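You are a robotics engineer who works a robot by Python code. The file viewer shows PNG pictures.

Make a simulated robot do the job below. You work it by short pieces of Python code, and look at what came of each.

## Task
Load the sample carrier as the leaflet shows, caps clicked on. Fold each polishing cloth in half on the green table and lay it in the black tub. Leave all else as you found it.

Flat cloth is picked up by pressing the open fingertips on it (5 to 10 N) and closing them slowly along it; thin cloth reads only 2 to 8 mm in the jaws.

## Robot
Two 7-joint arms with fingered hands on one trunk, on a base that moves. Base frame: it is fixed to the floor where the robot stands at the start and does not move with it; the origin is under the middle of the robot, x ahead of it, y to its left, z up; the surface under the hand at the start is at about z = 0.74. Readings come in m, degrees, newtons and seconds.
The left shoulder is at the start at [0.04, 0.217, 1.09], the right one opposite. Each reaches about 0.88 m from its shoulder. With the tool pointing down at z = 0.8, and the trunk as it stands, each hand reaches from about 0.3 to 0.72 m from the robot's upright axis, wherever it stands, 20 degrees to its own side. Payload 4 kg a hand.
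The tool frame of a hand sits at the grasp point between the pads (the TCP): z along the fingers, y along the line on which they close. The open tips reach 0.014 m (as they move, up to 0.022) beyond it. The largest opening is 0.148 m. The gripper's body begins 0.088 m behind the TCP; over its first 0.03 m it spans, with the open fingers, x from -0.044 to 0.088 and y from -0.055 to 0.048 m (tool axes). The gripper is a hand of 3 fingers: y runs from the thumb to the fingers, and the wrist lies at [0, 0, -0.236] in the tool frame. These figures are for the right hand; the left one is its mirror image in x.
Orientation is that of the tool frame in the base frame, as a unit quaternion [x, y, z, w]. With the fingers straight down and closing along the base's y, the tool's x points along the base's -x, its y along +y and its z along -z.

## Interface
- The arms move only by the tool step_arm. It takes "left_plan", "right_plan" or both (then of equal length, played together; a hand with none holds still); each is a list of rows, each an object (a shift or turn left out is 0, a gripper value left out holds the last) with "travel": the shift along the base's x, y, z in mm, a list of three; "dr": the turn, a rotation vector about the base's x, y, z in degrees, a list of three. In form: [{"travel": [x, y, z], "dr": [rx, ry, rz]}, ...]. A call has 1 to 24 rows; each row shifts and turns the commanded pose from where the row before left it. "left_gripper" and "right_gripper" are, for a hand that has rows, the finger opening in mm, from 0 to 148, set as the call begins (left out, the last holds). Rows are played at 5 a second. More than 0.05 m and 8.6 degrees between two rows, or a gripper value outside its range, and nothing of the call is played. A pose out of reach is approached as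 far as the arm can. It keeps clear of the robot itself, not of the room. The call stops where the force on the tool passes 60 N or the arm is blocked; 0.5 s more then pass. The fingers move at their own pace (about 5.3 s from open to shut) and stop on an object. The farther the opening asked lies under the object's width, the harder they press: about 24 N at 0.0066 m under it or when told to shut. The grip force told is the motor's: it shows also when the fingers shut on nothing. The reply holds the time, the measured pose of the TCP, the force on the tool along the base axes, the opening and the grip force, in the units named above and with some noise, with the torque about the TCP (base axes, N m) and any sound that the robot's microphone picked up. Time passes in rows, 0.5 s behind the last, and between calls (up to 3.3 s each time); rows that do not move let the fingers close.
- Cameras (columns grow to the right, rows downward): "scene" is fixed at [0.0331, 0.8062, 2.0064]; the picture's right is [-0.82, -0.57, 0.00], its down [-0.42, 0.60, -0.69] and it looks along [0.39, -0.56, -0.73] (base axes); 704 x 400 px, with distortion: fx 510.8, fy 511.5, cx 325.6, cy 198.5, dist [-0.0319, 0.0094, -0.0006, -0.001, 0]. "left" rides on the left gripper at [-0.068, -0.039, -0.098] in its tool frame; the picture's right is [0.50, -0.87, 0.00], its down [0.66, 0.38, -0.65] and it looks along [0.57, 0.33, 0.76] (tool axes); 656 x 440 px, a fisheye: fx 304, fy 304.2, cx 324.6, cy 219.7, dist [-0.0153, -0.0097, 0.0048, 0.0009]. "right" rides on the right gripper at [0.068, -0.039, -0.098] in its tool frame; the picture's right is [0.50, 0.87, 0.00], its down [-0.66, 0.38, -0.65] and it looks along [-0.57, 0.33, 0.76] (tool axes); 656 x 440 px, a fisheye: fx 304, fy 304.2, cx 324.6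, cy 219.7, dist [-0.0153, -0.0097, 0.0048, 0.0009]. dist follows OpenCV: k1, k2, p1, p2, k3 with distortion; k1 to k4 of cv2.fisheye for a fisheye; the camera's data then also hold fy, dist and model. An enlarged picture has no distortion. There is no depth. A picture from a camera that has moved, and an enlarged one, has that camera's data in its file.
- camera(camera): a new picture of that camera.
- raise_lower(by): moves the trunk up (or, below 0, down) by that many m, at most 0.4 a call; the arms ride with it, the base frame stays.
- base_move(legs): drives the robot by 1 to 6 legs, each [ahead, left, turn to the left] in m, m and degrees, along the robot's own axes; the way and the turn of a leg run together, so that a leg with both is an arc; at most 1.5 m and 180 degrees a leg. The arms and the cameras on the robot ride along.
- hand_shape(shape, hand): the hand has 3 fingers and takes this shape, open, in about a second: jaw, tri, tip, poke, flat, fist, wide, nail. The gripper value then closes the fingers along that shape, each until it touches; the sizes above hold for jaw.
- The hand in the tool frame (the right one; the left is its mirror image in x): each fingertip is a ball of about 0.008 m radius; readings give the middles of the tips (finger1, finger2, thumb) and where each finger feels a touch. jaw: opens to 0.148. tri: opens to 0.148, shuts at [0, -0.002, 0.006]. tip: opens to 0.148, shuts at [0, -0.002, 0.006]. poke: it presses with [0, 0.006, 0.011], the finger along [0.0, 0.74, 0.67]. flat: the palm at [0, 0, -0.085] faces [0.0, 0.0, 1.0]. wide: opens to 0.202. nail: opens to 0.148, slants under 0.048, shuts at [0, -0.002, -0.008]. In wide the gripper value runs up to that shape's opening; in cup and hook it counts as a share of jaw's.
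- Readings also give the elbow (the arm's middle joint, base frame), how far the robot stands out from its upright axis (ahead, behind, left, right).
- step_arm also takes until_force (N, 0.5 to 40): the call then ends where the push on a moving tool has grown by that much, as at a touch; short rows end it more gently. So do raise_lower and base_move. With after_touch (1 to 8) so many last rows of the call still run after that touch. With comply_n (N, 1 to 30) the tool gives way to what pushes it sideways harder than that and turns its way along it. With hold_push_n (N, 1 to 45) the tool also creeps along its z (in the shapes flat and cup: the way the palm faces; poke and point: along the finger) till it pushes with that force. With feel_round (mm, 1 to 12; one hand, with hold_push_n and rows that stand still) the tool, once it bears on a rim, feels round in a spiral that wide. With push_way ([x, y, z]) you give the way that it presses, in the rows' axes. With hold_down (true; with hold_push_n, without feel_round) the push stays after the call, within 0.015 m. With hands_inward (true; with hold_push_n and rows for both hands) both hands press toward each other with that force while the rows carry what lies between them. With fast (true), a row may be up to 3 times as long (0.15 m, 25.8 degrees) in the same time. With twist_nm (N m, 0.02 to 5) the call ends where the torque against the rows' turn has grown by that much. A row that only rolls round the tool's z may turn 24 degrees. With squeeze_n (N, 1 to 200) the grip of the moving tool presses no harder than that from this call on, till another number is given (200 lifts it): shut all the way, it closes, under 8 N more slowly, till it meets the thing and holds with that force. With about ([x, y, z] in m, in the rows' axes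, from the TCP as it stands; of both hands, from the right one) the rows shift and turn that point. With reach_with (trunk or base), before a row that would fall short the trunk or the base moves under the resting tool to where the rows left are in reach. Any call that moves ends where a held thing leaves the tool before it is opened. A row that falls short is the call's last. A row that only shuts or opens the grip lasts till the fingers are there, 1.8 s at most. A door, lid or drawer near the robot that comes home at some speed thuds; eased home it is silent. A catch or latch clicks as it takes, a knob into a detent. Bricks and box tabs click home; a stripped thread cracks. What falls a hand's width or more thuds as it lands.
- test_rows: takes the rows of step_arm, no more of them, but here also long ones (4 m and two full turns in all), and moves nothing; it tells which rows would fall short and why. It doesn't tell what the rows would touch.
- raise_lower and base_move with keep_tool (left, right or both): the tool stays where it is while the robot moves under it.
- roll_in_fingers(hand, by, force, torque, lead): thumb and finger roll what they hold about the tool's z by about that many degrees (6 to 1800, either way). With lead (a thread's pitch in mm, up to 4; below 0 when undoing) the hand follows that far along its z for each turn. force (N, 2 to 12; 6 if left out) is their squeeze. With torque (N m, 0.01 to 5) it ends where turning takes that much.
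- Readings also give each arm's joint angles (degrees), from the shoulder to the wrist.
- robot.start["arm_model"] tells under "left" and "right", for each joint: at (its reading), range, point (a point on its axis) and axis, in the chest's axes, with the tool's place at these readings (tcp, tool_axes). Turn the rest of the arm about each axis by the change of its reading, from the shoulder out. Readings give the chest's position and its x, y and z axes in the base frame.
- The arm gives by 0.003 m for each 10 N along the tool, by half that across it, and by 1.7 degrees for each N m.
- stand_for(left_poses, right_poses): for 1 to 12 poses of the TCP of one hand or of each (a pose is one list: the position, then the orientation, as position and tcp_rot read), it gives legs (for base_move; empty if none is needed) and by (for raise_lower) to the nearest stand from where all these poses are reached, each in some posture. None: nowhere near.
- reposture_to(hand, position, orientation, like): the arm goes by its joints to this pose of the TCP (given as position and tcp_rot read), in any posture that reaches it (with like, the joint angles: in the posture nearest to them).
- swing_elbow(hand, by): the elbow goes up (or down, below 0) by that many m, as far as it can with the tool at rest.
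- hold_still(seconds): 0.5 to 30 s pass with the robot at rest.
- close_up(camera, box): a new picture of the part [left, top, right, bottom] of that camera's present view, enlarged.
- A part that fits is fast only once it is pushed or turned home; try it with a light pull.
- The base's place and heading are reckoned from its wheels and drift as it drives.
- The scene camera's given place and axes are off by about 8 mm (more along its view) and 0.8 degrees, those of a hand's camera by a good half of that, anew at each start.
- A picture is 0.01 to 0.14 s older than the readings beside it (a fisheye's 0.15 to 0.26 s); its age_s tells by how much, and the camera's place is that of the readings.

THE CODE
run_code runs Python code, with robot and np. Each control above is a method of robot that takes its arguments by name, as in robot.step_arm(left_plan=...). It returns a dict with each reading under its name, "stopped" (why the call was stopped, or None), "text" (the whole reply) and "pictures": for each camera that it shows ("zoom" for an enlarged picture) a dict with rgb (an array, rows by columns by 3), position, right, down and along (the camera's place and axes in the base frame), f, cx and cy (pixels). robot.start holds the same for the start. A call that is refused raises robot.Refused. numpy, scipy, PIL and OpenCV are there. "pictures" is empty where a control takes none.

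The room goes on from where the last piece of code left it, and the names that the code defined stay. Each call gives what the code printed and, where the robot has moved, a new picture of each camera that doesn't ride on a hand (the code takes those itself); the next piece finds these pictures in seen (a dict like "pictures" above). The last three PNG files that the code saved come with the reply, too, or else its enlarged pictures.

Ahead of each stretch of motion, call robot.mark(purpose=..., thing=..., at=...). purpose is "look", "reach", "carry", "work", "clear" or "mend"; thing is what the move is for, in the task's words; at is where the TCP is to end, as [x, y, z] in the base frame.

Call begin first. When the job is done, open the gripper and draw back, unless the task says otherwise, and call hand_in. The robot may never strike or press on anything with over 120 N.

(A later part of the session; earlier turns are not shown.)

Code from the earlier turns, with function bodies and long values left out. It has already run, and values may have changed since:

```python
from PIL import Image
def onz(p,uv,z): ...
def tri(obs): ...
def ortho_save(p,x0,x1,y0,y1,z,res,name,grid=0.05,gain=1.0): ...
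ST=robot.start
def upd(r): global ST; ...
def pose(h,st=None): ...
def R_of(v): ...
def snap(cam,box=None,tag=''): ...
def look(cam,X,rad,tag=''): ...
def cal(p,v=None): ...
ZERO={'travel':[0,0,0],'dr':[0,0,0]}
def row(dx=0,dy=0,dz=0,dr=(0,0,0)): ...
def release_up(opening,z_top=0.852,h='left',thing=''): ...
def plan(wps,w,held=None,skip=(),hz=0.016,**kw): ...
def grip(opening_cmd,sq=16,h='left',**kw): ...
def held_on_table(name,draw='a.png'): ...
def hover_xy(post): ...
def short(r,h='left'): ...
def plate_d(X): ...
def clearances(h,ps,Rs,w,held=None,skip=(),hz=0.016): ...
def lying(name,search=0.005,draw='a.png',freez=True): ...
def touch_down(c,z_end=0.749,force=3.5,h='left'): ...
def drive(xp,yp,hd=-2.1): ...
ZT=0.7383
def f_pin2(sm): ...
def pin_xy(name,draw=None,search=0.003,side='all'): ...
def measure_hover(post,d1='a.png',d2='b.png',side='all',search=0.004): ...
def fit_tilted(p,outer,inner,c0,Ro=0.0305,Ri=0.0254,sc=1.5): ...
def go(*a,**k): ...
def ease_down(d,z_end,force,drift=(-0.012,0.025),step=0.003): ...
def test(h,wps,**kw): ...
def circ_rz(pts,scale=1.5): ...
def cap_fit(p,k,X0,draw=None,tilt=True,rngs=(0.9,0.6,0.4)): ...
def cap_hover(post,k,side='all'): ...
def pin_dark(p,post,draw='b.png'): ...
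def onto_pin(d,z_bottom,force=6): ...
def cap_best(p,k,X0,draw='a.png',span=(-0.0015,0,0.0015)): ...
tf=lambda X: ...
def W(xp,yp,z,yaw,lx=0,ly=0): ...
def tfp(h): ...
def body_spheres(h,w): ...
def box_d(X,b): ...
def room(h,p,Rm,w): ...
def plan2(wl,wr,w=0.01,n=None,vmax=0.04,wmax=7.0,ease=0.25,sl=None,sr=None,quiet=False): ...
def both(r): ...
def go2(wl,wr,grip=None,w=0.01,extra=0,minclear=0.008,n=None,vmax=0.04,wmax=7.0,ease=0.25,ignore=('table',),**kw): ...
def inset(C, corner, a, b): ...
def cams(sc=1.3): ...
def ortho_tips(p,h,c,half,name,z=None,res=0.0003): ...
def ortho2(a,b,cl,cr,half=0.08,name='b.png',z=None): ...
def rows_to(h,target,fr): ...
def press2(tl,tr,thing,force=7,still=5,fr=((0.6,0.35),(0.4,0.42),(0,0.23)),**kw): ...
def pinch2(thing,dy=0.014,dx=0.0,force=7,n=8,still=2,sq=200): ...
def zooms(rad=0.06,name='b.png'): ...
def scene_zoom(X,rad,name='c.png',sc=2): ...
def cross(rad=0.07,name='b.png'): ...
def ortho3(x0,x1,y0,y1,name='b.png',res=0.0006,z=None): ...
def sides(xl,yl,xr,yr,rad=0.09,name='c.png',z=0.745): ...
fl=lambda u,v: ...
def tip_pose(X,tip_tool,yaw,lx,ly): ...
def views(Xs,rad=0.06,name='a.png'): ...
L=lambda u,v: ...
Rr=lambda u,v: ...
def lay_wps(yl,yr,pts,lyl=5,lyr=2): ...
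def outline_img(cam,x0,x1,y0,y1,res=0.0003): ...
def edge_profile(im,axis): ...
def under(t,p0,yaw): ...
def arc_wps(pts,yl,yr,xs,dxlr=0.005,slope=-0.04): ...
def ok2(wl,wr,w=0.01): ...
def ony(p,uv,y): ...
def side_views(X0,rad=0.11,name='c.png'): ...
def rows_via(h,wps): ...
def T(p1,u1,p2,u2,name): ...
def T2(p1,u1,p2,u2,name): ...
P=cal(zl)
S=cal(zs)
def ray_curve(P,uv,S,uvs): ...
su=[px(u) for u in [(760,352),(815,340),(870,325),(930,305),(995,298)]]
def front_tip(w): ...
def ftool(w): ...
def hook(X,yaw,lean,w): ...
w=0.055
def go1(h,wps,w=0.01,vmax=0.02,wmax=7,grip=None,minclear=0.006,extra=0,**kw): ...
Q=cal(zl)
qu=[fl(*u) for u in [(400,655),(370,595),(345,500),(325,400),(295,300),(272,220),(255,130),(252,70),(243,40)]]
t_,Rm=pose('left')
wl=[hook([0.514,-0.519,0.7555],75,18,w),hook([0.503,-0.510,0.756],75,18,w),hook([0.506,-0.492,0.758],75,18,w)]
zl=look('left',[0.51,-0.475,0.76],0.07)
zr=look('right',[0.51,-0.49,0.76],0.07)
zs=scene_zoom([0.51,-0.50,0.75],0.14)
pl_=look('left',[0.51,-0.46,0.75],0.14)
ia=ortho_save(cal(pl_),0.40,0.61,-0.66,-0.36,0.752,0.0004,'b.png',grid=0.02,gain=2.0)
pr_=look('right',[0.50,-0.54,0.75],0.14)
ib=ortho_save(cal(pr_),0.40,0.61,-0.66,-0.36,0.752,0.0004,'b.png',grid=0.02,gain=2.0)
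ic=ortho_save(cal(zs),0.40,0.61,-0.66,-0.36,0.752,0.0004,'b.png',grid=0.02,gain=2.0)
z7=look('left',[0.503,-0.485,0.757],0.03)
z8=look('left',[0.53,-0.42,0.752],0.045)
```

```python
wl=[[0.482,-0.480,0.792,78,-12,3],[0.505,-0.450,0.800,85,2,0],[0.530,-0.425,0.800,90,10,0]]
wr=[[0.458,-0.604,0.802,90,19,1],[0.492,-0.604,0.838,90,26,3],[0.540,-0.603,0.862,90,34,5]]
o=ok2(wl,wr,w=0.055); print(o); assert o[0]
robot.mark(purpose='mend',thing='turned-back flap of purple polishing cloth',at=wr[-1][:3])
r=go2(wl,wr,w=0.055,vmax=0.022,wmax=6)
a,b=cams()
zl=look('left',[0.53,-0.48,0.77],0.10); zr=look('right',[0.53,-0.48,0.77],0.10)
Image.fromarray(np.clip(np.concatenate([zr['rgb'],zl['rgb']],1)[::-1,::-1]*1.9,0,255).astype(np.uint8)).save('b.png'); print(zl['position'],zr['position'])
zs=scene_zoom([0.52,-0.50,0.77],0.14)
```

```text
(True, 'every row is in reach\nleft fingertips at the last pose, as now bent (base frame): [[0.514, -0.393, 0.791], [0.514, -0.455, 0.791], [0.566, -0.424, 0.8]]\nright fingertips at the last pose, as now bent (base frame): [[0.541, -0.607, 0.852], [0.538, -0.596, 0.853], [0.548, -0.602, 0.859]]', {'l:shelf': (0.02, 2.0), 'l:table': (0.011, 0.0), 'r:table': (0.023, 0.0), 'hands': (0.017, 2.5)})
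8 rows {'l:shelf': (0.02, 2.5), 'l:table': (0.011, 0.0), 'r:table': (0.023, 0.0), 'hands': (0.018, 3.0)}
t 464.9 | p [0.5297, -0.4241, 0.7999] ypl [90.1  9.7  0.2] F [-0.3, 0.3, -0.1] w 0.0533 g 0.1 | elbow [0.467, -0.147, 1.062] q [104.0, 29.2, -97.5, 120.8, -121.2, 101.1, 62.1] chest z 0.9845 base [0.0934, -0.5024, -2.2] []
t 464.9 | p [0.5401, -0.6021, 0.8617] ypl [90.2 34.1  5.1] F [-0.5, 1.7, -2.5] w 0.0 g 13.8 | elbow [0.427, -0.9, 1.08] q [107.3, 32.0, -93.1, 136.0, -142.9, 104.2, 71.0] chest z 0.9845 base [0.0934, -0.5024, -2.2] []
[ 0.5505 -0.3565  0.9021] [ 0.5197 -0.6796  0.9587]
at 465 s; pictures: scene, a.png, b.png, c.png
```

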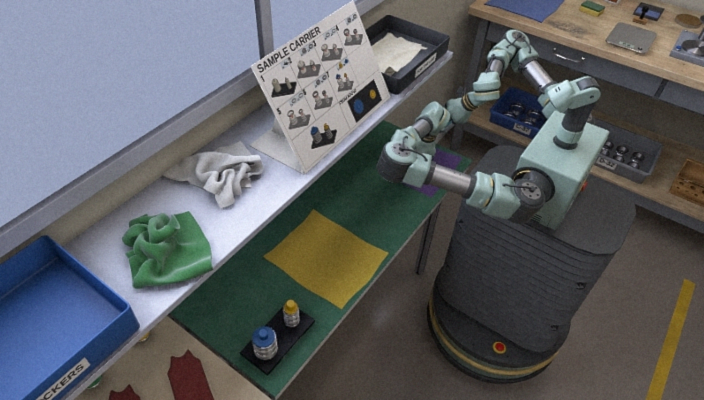

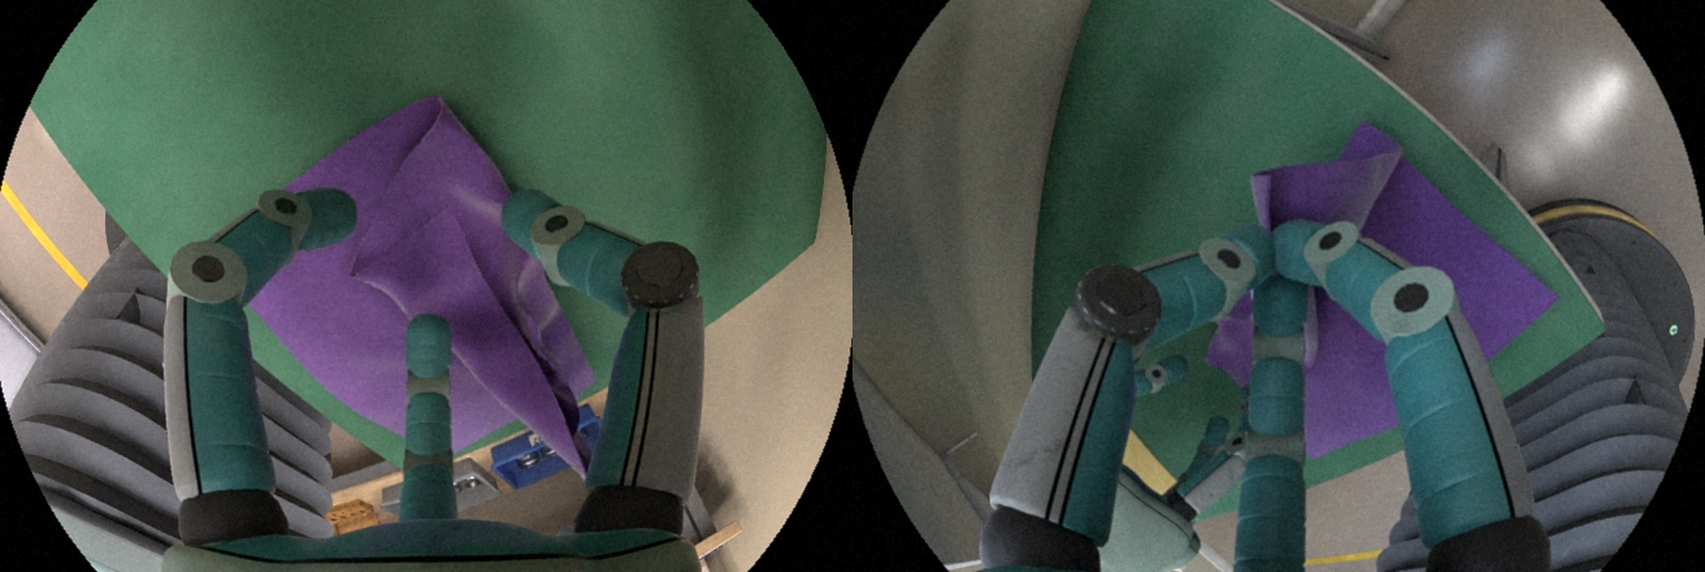

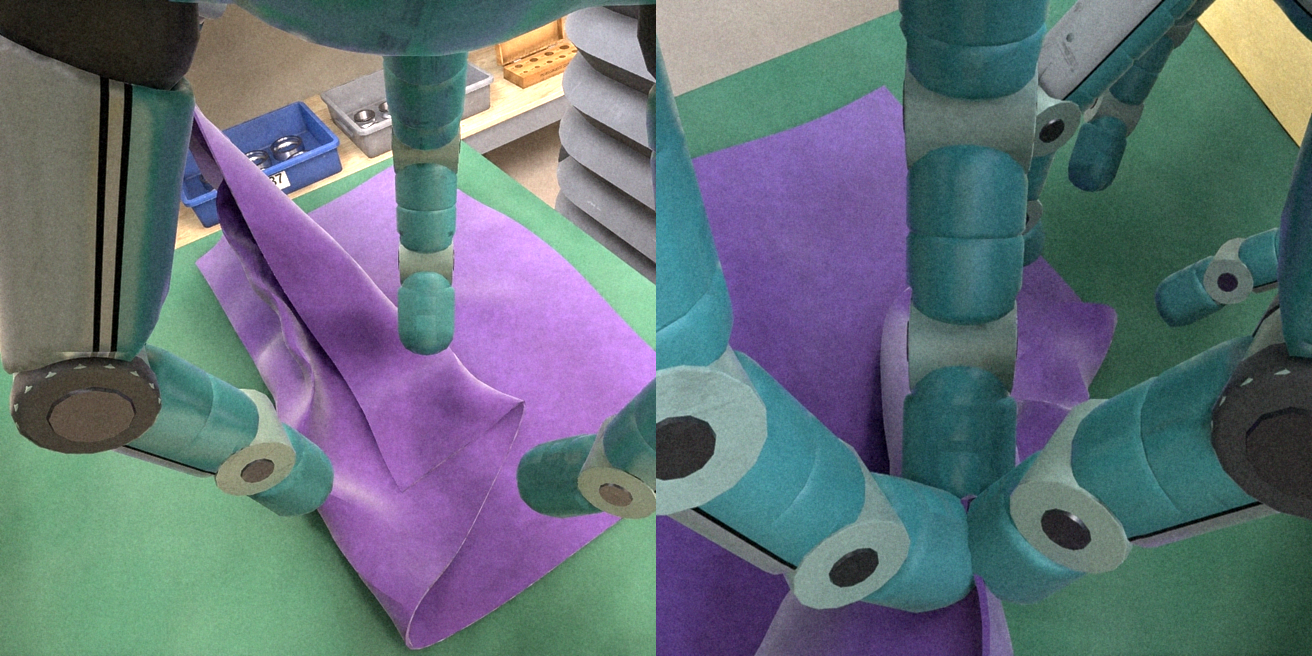

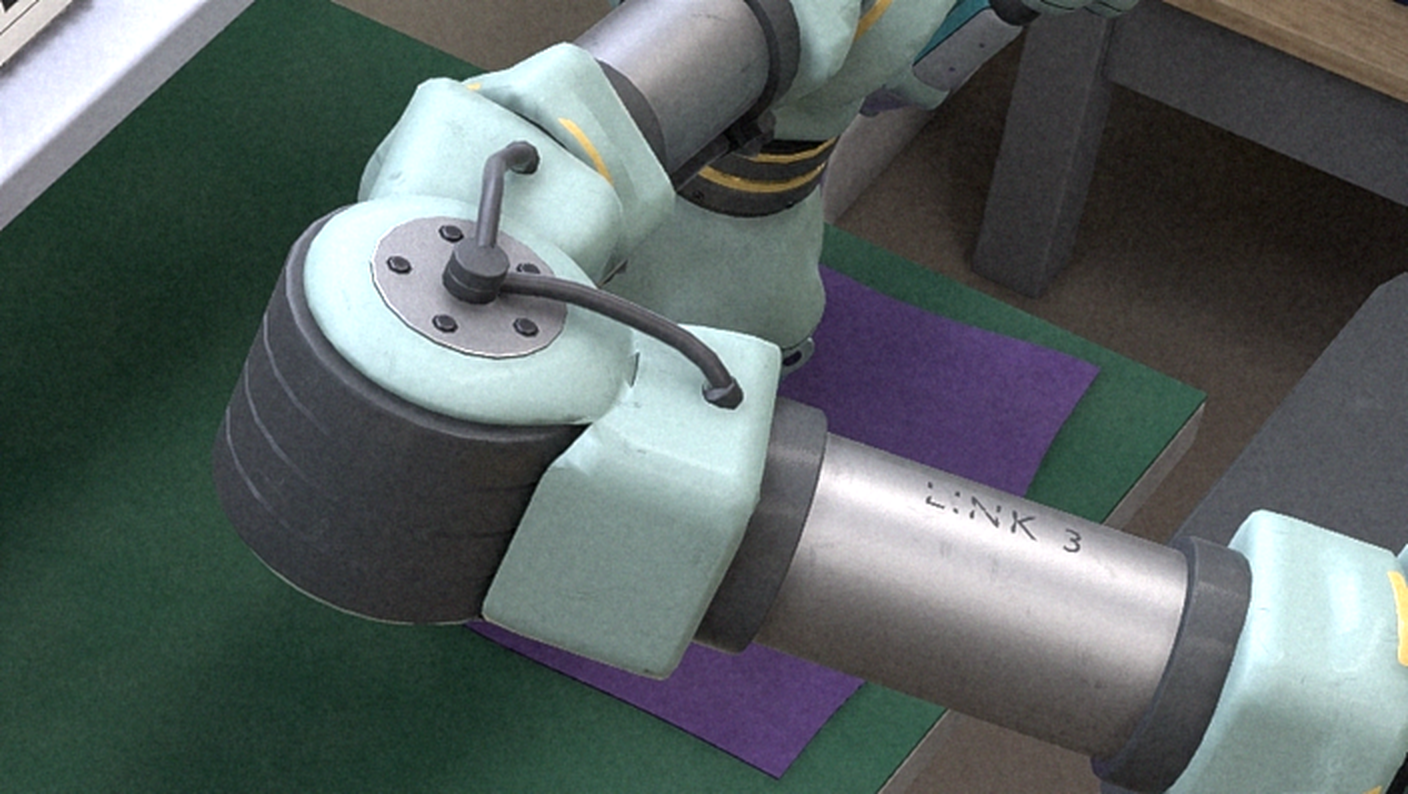

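```python
wr=[[0.585,-0.603,0.862,90,37,5],[0.628,-0.604,0.842,90,34,4],[0.662,-0.605,0.815,90,28,3]]
robot.mark(purpose='mend',thing='turned-back flap of purple polishing cloth',at=wr[-1][:3])
r=go1('right',wr,w=0.02,vmax=0.022,minclear=0.01)
a,b=cams()
zl=look('left',[0.57,-0.48,0.765],0.11); zr=look('right',[0.57,-0.47,0.765],0.10)
Image.fromarray(np.clip(np.concatenate([zr['rgb'],zl['rgb']],1)[::-1,::-1]*1.9,0,255).astype(np.uint8)).save('b.png'); print(zl['position'],zr['position'])
zs=scene_zoom([0.56,-0.50,0.77],0.15)
```

```text
9 rows {'r:shelf': (0.01, 8.0)}
t 467.8 | p [0.6622, -0.6051, 0.815] ypl [90.  28.   3.1] F [-0.6, 0.9, -2.0] w 0.0 g 13.8 | elbow [0.447, -0.878, 1.041] q [100.0, 28.2, -96.3, 106.3, -136.3, 91.4, 52.4] chest z 0.9848 base [0.0934, -0.5024, -2.2] []
[ 0.5504 -0.3566  0.9022] [ 0.6523 -0.679   0.9155]
at 468 s; pictures: scene, a.png, b.png, c.png
```

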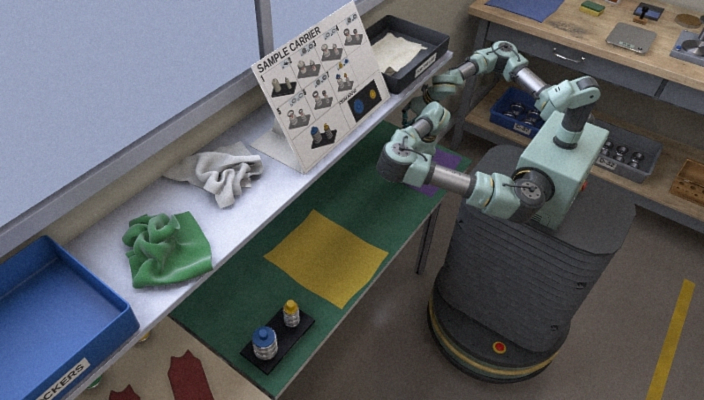

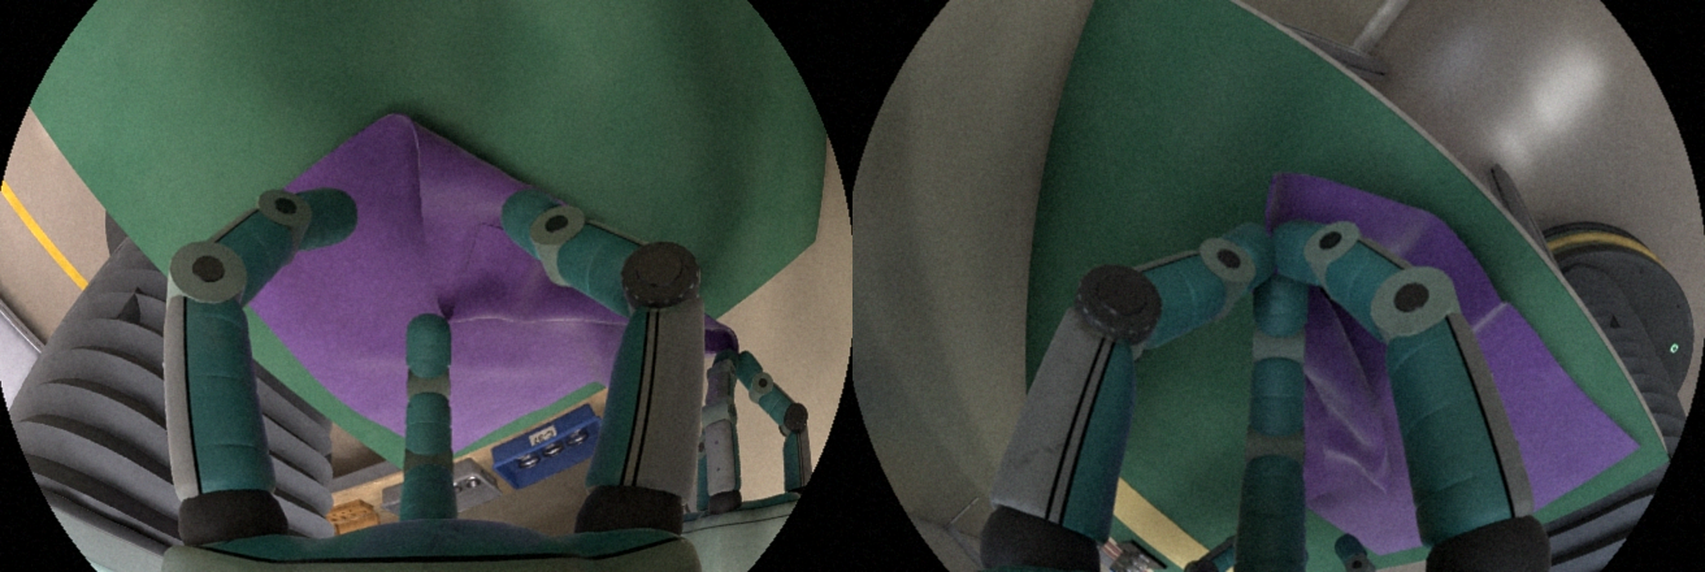

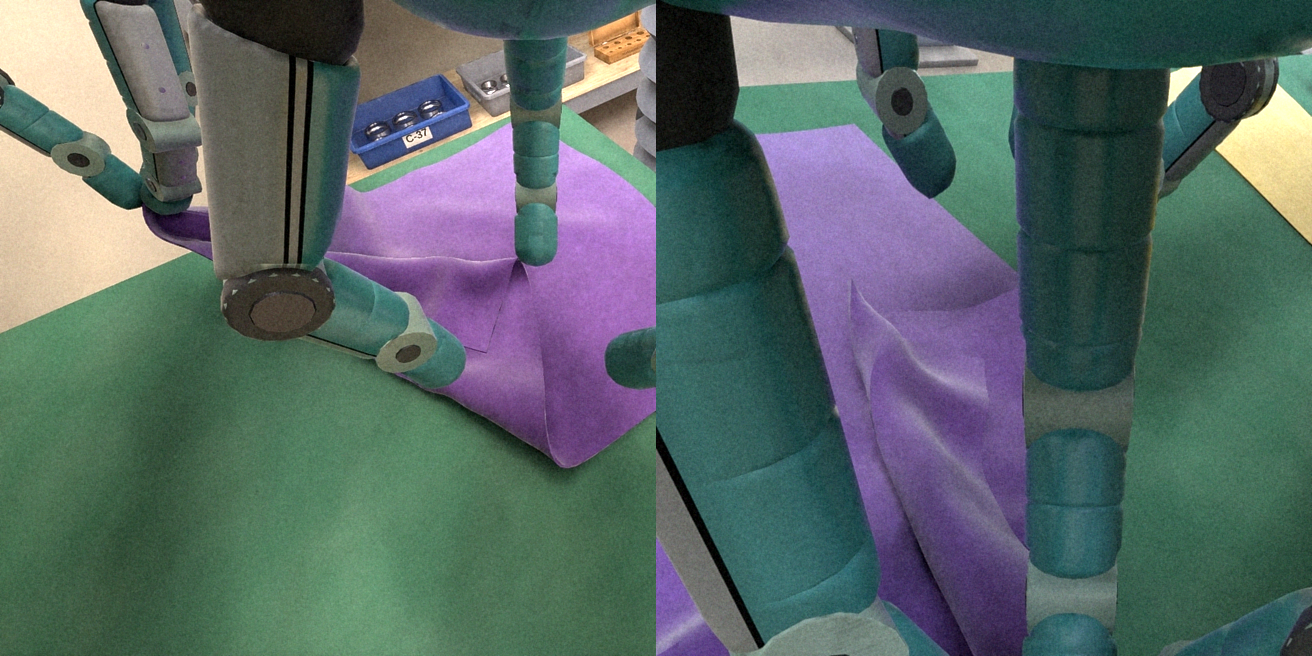

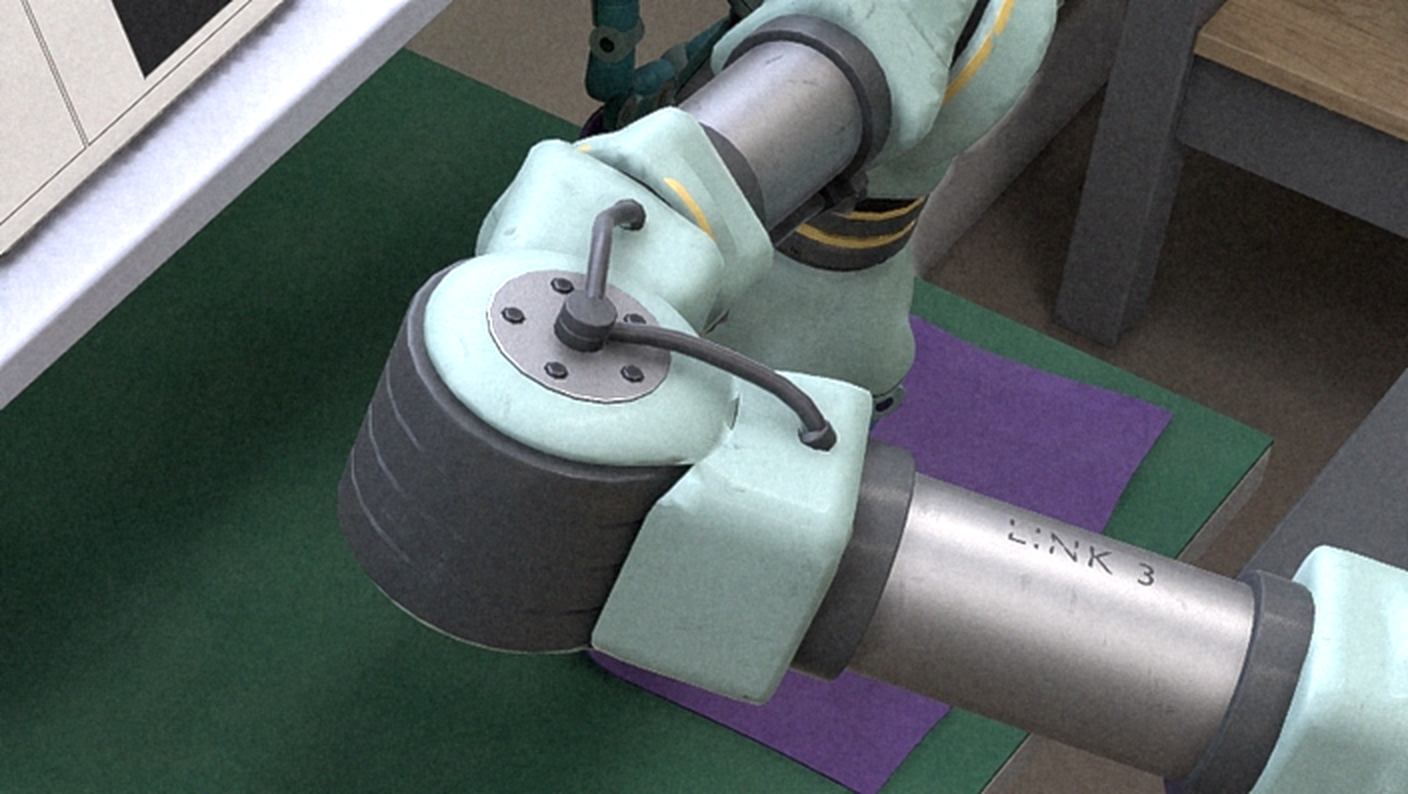

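```python
print('corner',tri([(cal(zl),fl(485,352)),(cal(zr),fl(987-656,398))]))
print('hinge end',tri([(cal(zl),fl(522,260)),(cal(zr),fl(853-656,281))]))
def ortho4(x0,x1,y0,y1,z,res=0.0005,name='b.png',gain=2.0):
    c=[(x0+x1)/2,(y0+y1)/2,z]; rad=0.5*max(x1-x0,y1-y0)
    ims=[ortho_save(cal(p_),x0,x1,y0,y1,z,res,name,grid=0.02,gain=gain) for p_ in (snap('left'),snap('right'))]
    Image.fromarray(np.concatenate(ims,1)).save(name)
ortho4(0.40,0.72,-0.66,-0.36,0.752,0.0004)
z7=look('left',[0.565,-0.46,0.757],0.06); z8=look('right',[0.565,-0.49,0.757],0.06)
Image.fromarray(np.clip(np.concatenate([z8['rgb'],z7['rgb']],1)[::-1,::-1]*2.1,0,255).astype(np.uint8)).save('a.png')
```

```text
corner (array([ 0.5571, -0.4551,  0.7372]), [np.float64(0.004493186006206984), np.float64(0.004493186006206899)])
hinge end (array([ 0.5127, -0.4815,  0.758 ]), [np.float64(0.000572095443887311), np.float64(0.000572095443887292)])
at 468 s; pictures: b.png, a.png
```

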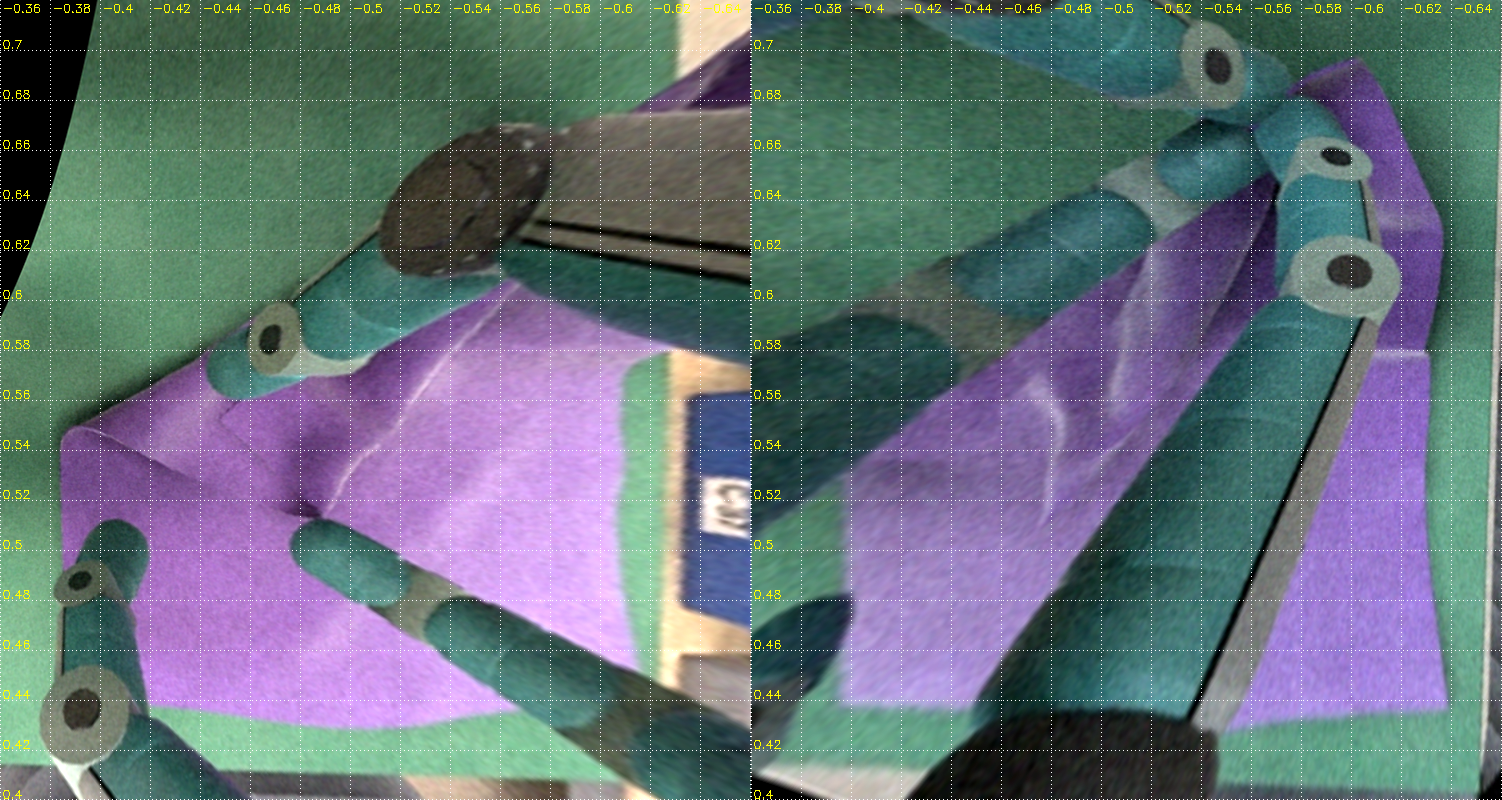

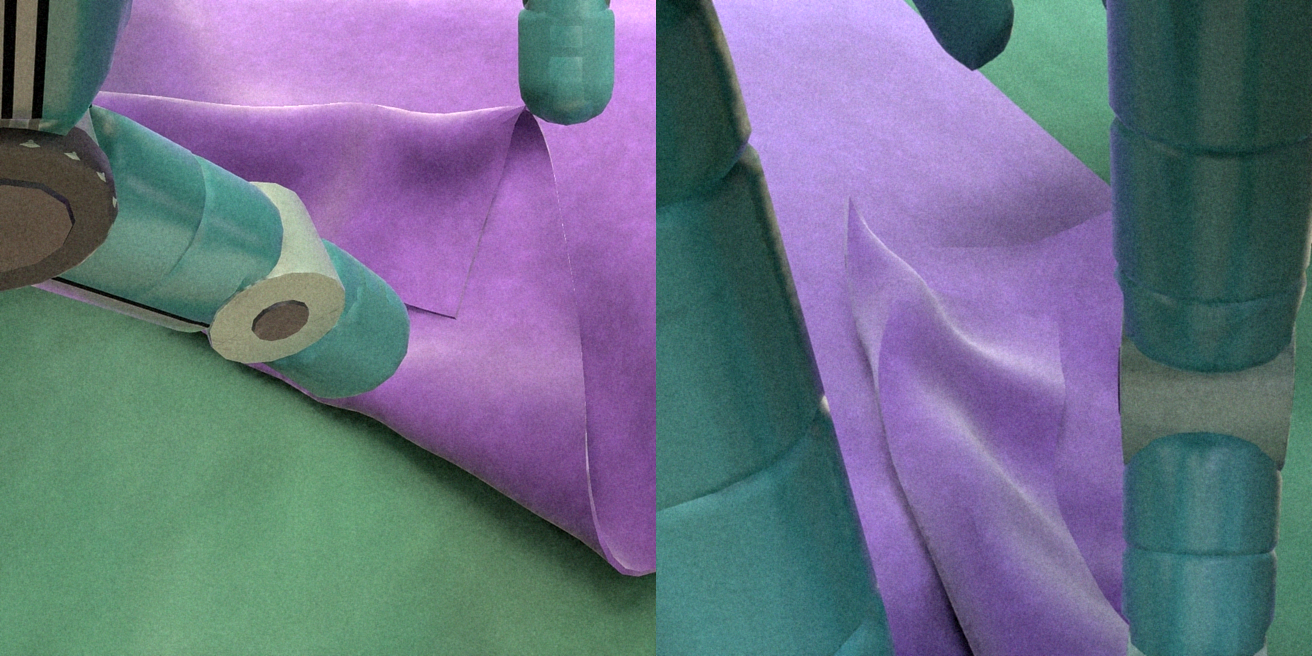

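```python
tipsL=np.array(ST['left_fingertips'])
def ftool_az(h,yaw,az,w):
    R0=R_of([yaw,0,0]); T=np.array(ST[h+'_fingertips']); V=T@R0.T; i=int(np.argmax(V[:,0]*np.cos(np.radians(az))+V[:,1]*np.sin(np.radians(az))))
    d=T[i,:2]/np.linalg.norm(T[i,:2]); return np.r_[d*(w/2+0.008),0.006]
w=0.0533
def dragp(X,yaw=60,lean=11,w=w):
    az=np.radians(yaw-30); return tip_pose(X,ftool_az('left',yaw,yaw+150,w),yaw,lean*np.cos(az),lean*np.sin(az))
wl=[dragp([0.538,-0.462,0.780],70,11),dragp([0.549,-0.468,0.768],61,11),dragp([0.550,-0.468,0.7545],60,11)]
print(np.round(wl,3))
robot.mark(purpose='mend',thing='left far corner of purple polishing cloth',at=wl[-1][:3])
r=go1('left',wl,w=w,vmax=0.02,wmax=8)
t_,Rm=pose('left'); print((t_+np.array(ST['left_fingertips'])@Rm.T).round(4))
a,b=cams()
z7=look('left',[0.56,-0.46,0.755],0.07); z8=look('right',[0.565,-0.48,0.757],0.07)
Image.fromarray(np.clip(np.concatenate([z8['rgb'],z7['rgb']],1)[::-1,::-1]*2.1,0,255).astype(np.uint8)).save('b.png')
```

```text
[[ 0.563 -0.44   0.793 70.     8.426  7.071]
 [ 0.577 -0.451  0.781 61.     9.429  5.665]
 [ 0.578 -0.451  0.767 60.     9.526  5.5  ]]
7 rows {'l:shelf': (0.02, 4.0), 'l:table': (0.007, 7.0), 'r:shelf': (0.01, 0.0)}
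t 469.7 | p [0.5788, -0.4512, 0.767] ypl [60.   9.5  5.4] F [-0.9, 0.5, 0.9] w 0.0533 g 0.0 | elbow [0.485, -0.206, 1.065] q [104.3, 19.5, -106.1, 106.2, -119.4, 96.5, 28.6] chest z 0.9847 base [0.0934, -0.5024, -2.2] []
[[ 0.5803 -0.4161  0.7647]
 [ 0.5497 -0.4688  0.7542]
 [ 0.6108 -0.4686  0.7651]]
at 470 s; pictures: scene, a.png, b.png
```

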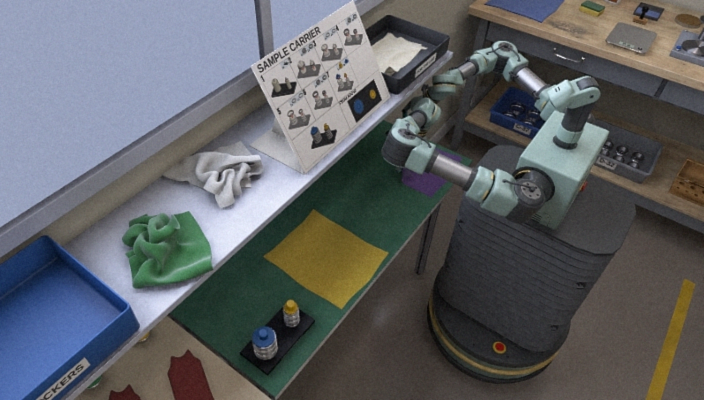

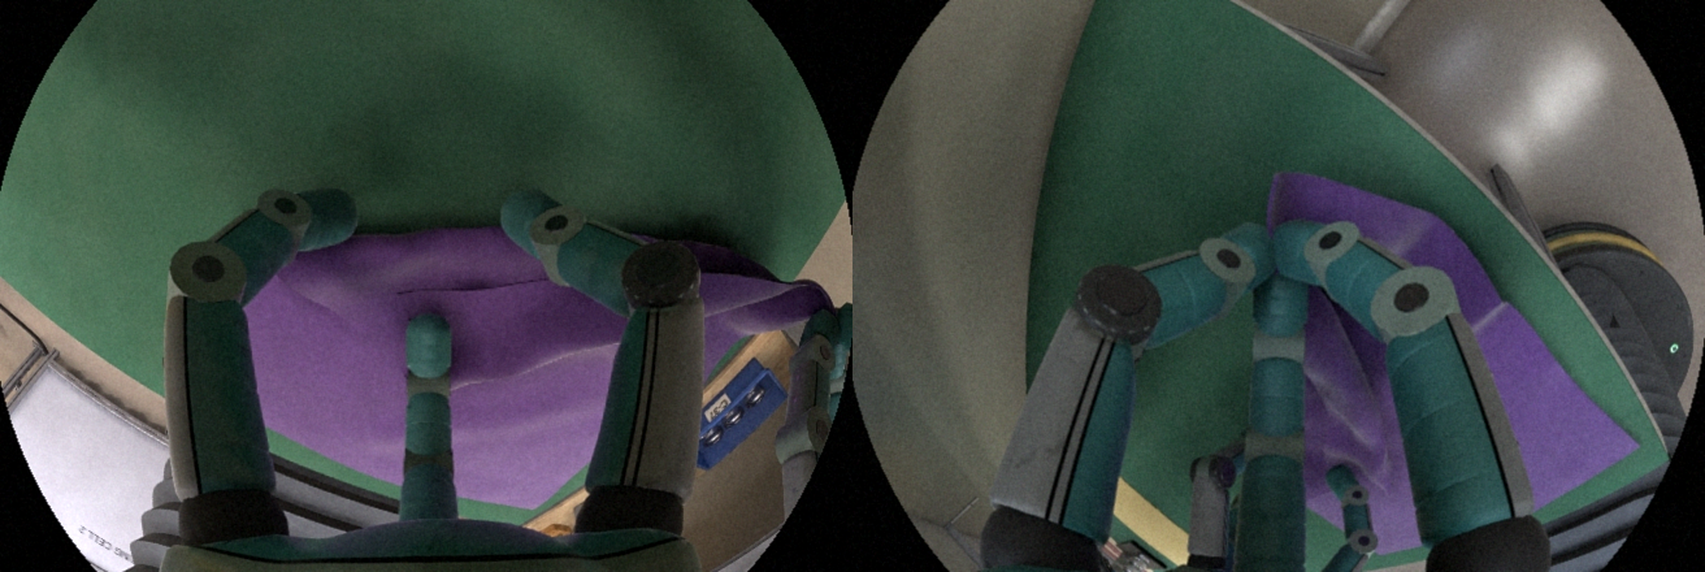

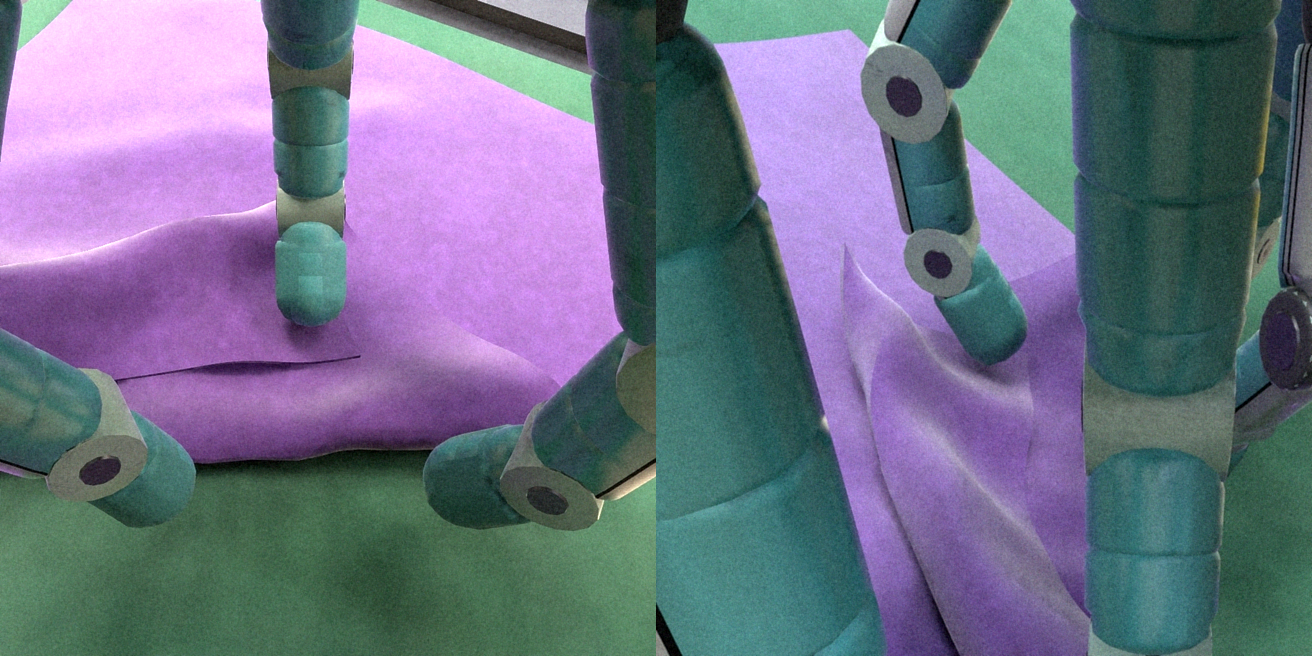

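```python
wl=[dragp([0.553,-0.4665,0.7528]),dragp([0.588,-0.451,0.7528])]
robot.mark(purpose='mend',thing='left far corner of purple polishing cloth',at=wl[-1][:3])
r=go1('left',wl,w=w,vmax=0.012)
t_,Rm=pose('left'); Tp=(t_+np.array(ST['left_fingertips'])@Rm.T); print(Tp.round(4))
a,b=cams()
z7=look('left',[0.585,-0.45,0.755],0.08); z8=look('right',[0.59,-0.47,0.757],0.08)
Image.fromarray(np.clip(np.concatenate([z8['rgb'],z7['rgb']],1)[::-1,::-1]*2.0,0,255).astype(np.uint8)).save('b.png')
zs=look('scene',[0.55,-0.51,0.74],0.2); ortho_save(cal(zs),0.39,0.73,-0.68,-0.34,ZT+0.002,0.0006,'c.png',grid=0.05,gain=1.5)
```

```text
5 rows {'l:shelf': (0.035, 3.0), 'l:table': (0.005, 1.0), 'r:shelf': (0.01, 0.0)}
t 471.1 | p [0.6161, -0.4338, 0.7654] ypl [60.   9.8  5.7] F [-0.1, 0.3, 1.0] w 0.0533 g 0.0 | elbow [0.484, -0.199, 1.062] q [104.1, 20.5, -107.5, 99.4, -118.6, 95.0, 21.3] chest z 0.9847 base [0.0934, -0.5024, -2.2] []
[[ 0.6176 -0.3987  0.7633]
 [ 0.5876 -0.4513  0.7521]
 [ 0.6482 -0.4512  0.7636]]
at 471 s; pictures: scene, a.png, b.png, c.png
```

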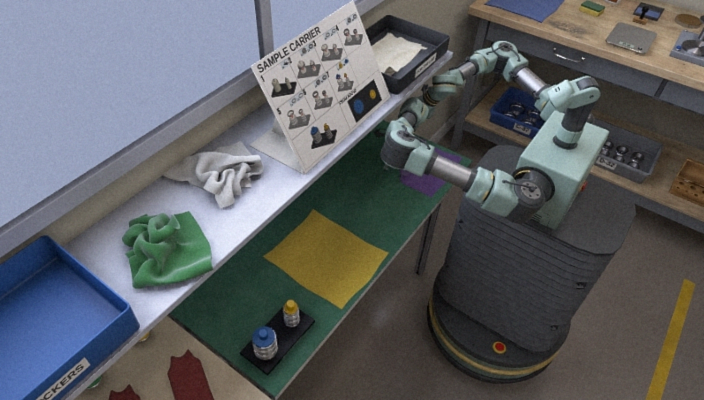

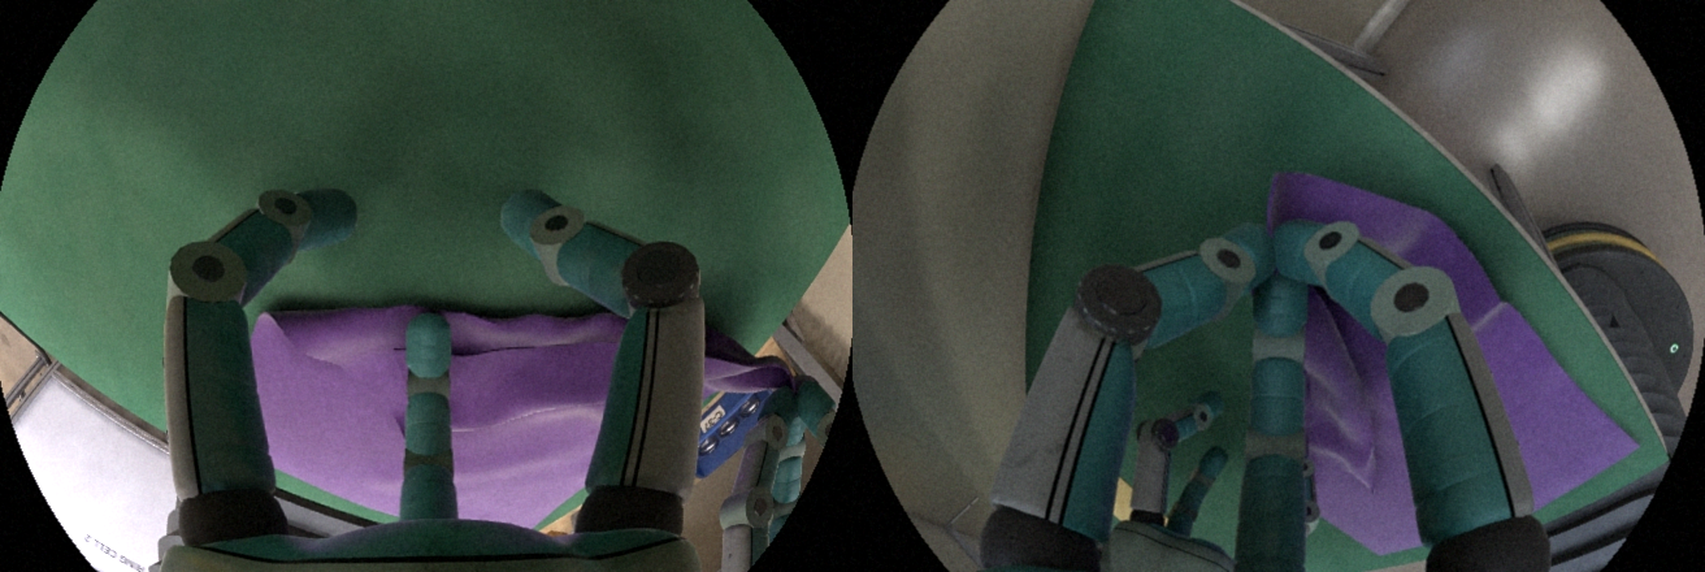

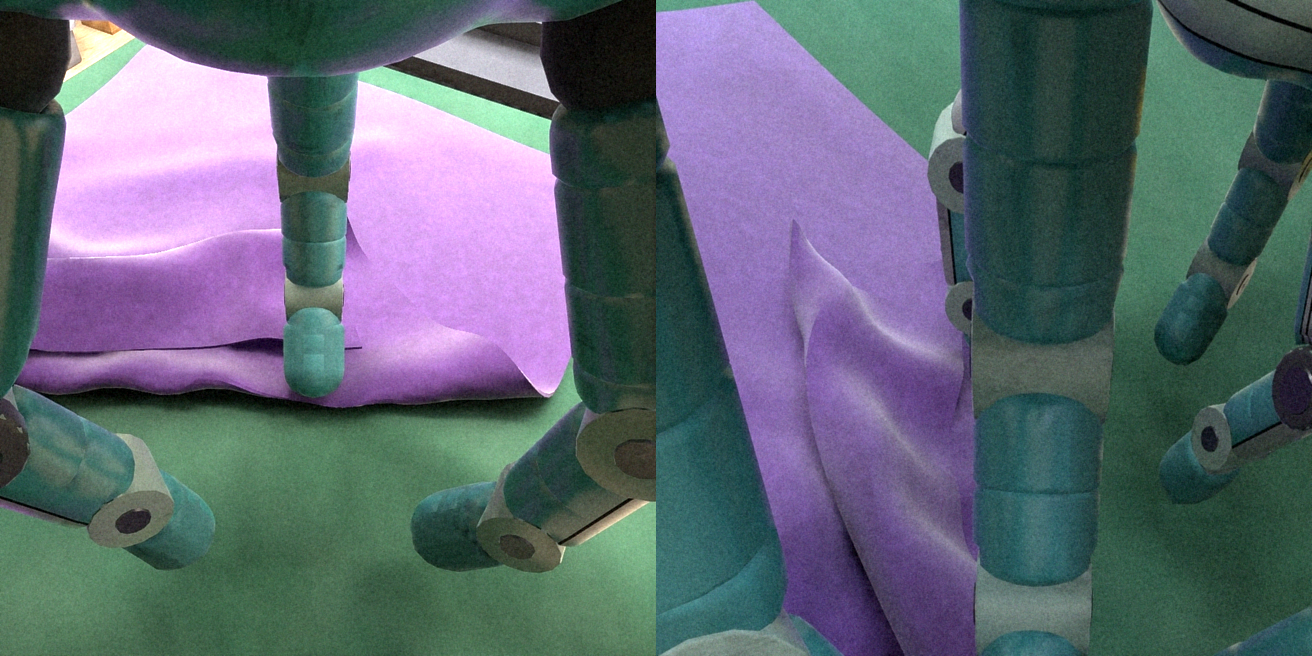

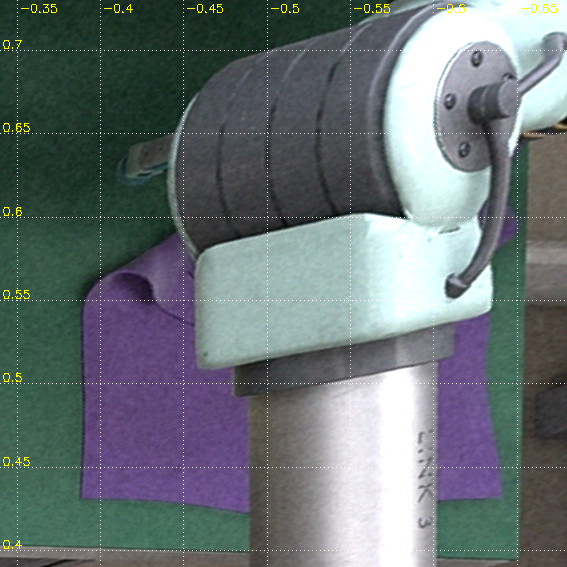

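```python
for z in (0.744,0.748,0.752):
    print(z,'corner',onz(cal(z7),fl(360,348),z).round(4),'edge',onz(cal(z7),fl(200,348),z).round(4),onz(cal(z7),fl(60,351),z).round(4),'crease',onz(cal(z7),fl(320,406),z).round(4),onz(cal(z7),fl(150,390),z).round(4))
print('hinge end',tri([(cal(z7),fl(347,216)),(cal(z8),fl(794-656,220))]))
```

```text
0.744 corner [[ 0.5671 -0.4461  0.744 ]] edge [[ 0.5929 -0.4904  0.744 ]] [[ 0.6162 -0.5282  0.744 ]] crease [[ 0.5926 -0.4461  0.744 ]] [[ 0.6137 -0.4938  0.744 ]]
0.748 corner [[ 0.5701 -0.4448  0.748 ]] edge [[ 0.5951 -0.4878  0.748 ]] [[ 0.6178 -0.5244  0.748 ]] crease [[ 0.5949 -0.4448  0.748 ]] [[ 0.6152 -0.4911  0.748 ]]
0.752 corner [[ 0.5731 -0.4435  0.752 ]] edge [[ 0.5973 -0.4852  0.752 ]] [[ 0.6193 -0.5207  0.752 ]] crease [[ 0.5971 -0.4435  0.752 ]] [[ 0.6168 -0.4884  0.752 ]]
hinge end (array([ 0.5221, -0.4747,  0.7552]), [np.float64(0.0025858171150748024), np.float64(0.0025858171150746696)])
at 471 s; pictures: none, as the robot has not moved
```

```python
wl=[dragp([0.585,-0.453,0.766]),dragp([0.568,-0.466,0.767]),dragp([0.564,-0.468,0.755])]
robot.mark(purpose='mend',thing='left far corner of purple polishing cloth',at=dragp([0.595,-0.454,0.752])[:3])
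r=go1('left',wl,w=w,vmax=0.016)
d=np.array([np.cos(np.radians(24)),np.sin(np.radians(24))])
r=upd(robot.step_arm(left_plan=[row(0,0,-0.003)]+[ZERO]*3+[row(*(d*0.006),0)]*5,hold_push_n=3)); short(r)
t_,Rm=pose('left'); Tp=(t_+np.array(ST['left_fingertips'])@Rm.T); print(Tp.round(4))
a,b=cams()
z7=look('left',[0.595,-0.45,0.755],0.08); z8=look('right',[0.59,-0.47,0.757],0.08)
Image.fromarray(np.clip(np.concatenate([z8['rgb'],z7['rgb']],1)[::-1,::-1]*2.0,0,255).astype(np.uint8)).save('b.png')
zs=look('scene',[0.55,-0.51,0.74],0.2); ortho_save(cal(zs),0.39,0.73,-0.68,-0.34,ZT+0.002,0.0006,'c.png',grid=0.05,gain=1.5)
```

```text
5 rows {'l:shelf': (0.021, 2.0), 'l:table': (0.005, 0.0), 'r:shelf': (0.011, 5.0)}
t 472.5 | p [0.5921, -0.451, 0.7676] ypl [60.   9.3  5.4] F [0.4, 0.8, 1.3] w 0.0533 g 0.0 | elbow [0.486, -0.208, 1.065] q [104.2, 19.1, -106.4, 103.1, -118.6, 96.2, 25.9] chest z 0.9847 base [0.0934, -0.5024, -2.2] []
t 474.9 | p [0.6195, -0.4388, 0.764] ypl [60.   9.3  5.4] F [-0.6, 0.3, 1.5] w 0.0536 g 0.0 | elbow [0.486, -0.204, 1.06] q [103.7, 19.7, -107.4, 97.7, -117.9, 94.9, 20.5] chest z 0.9847 base [0.0934, -0.5024, -2.2] []
[[ 0.621  -0.4037  0.7617]
 [ 0.589  -0.4563  0.7514]
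 [ 0.6515 -0.4562  0.762 ]]
at 475 s; pictures: scene, a.png, b.png, c.png
```

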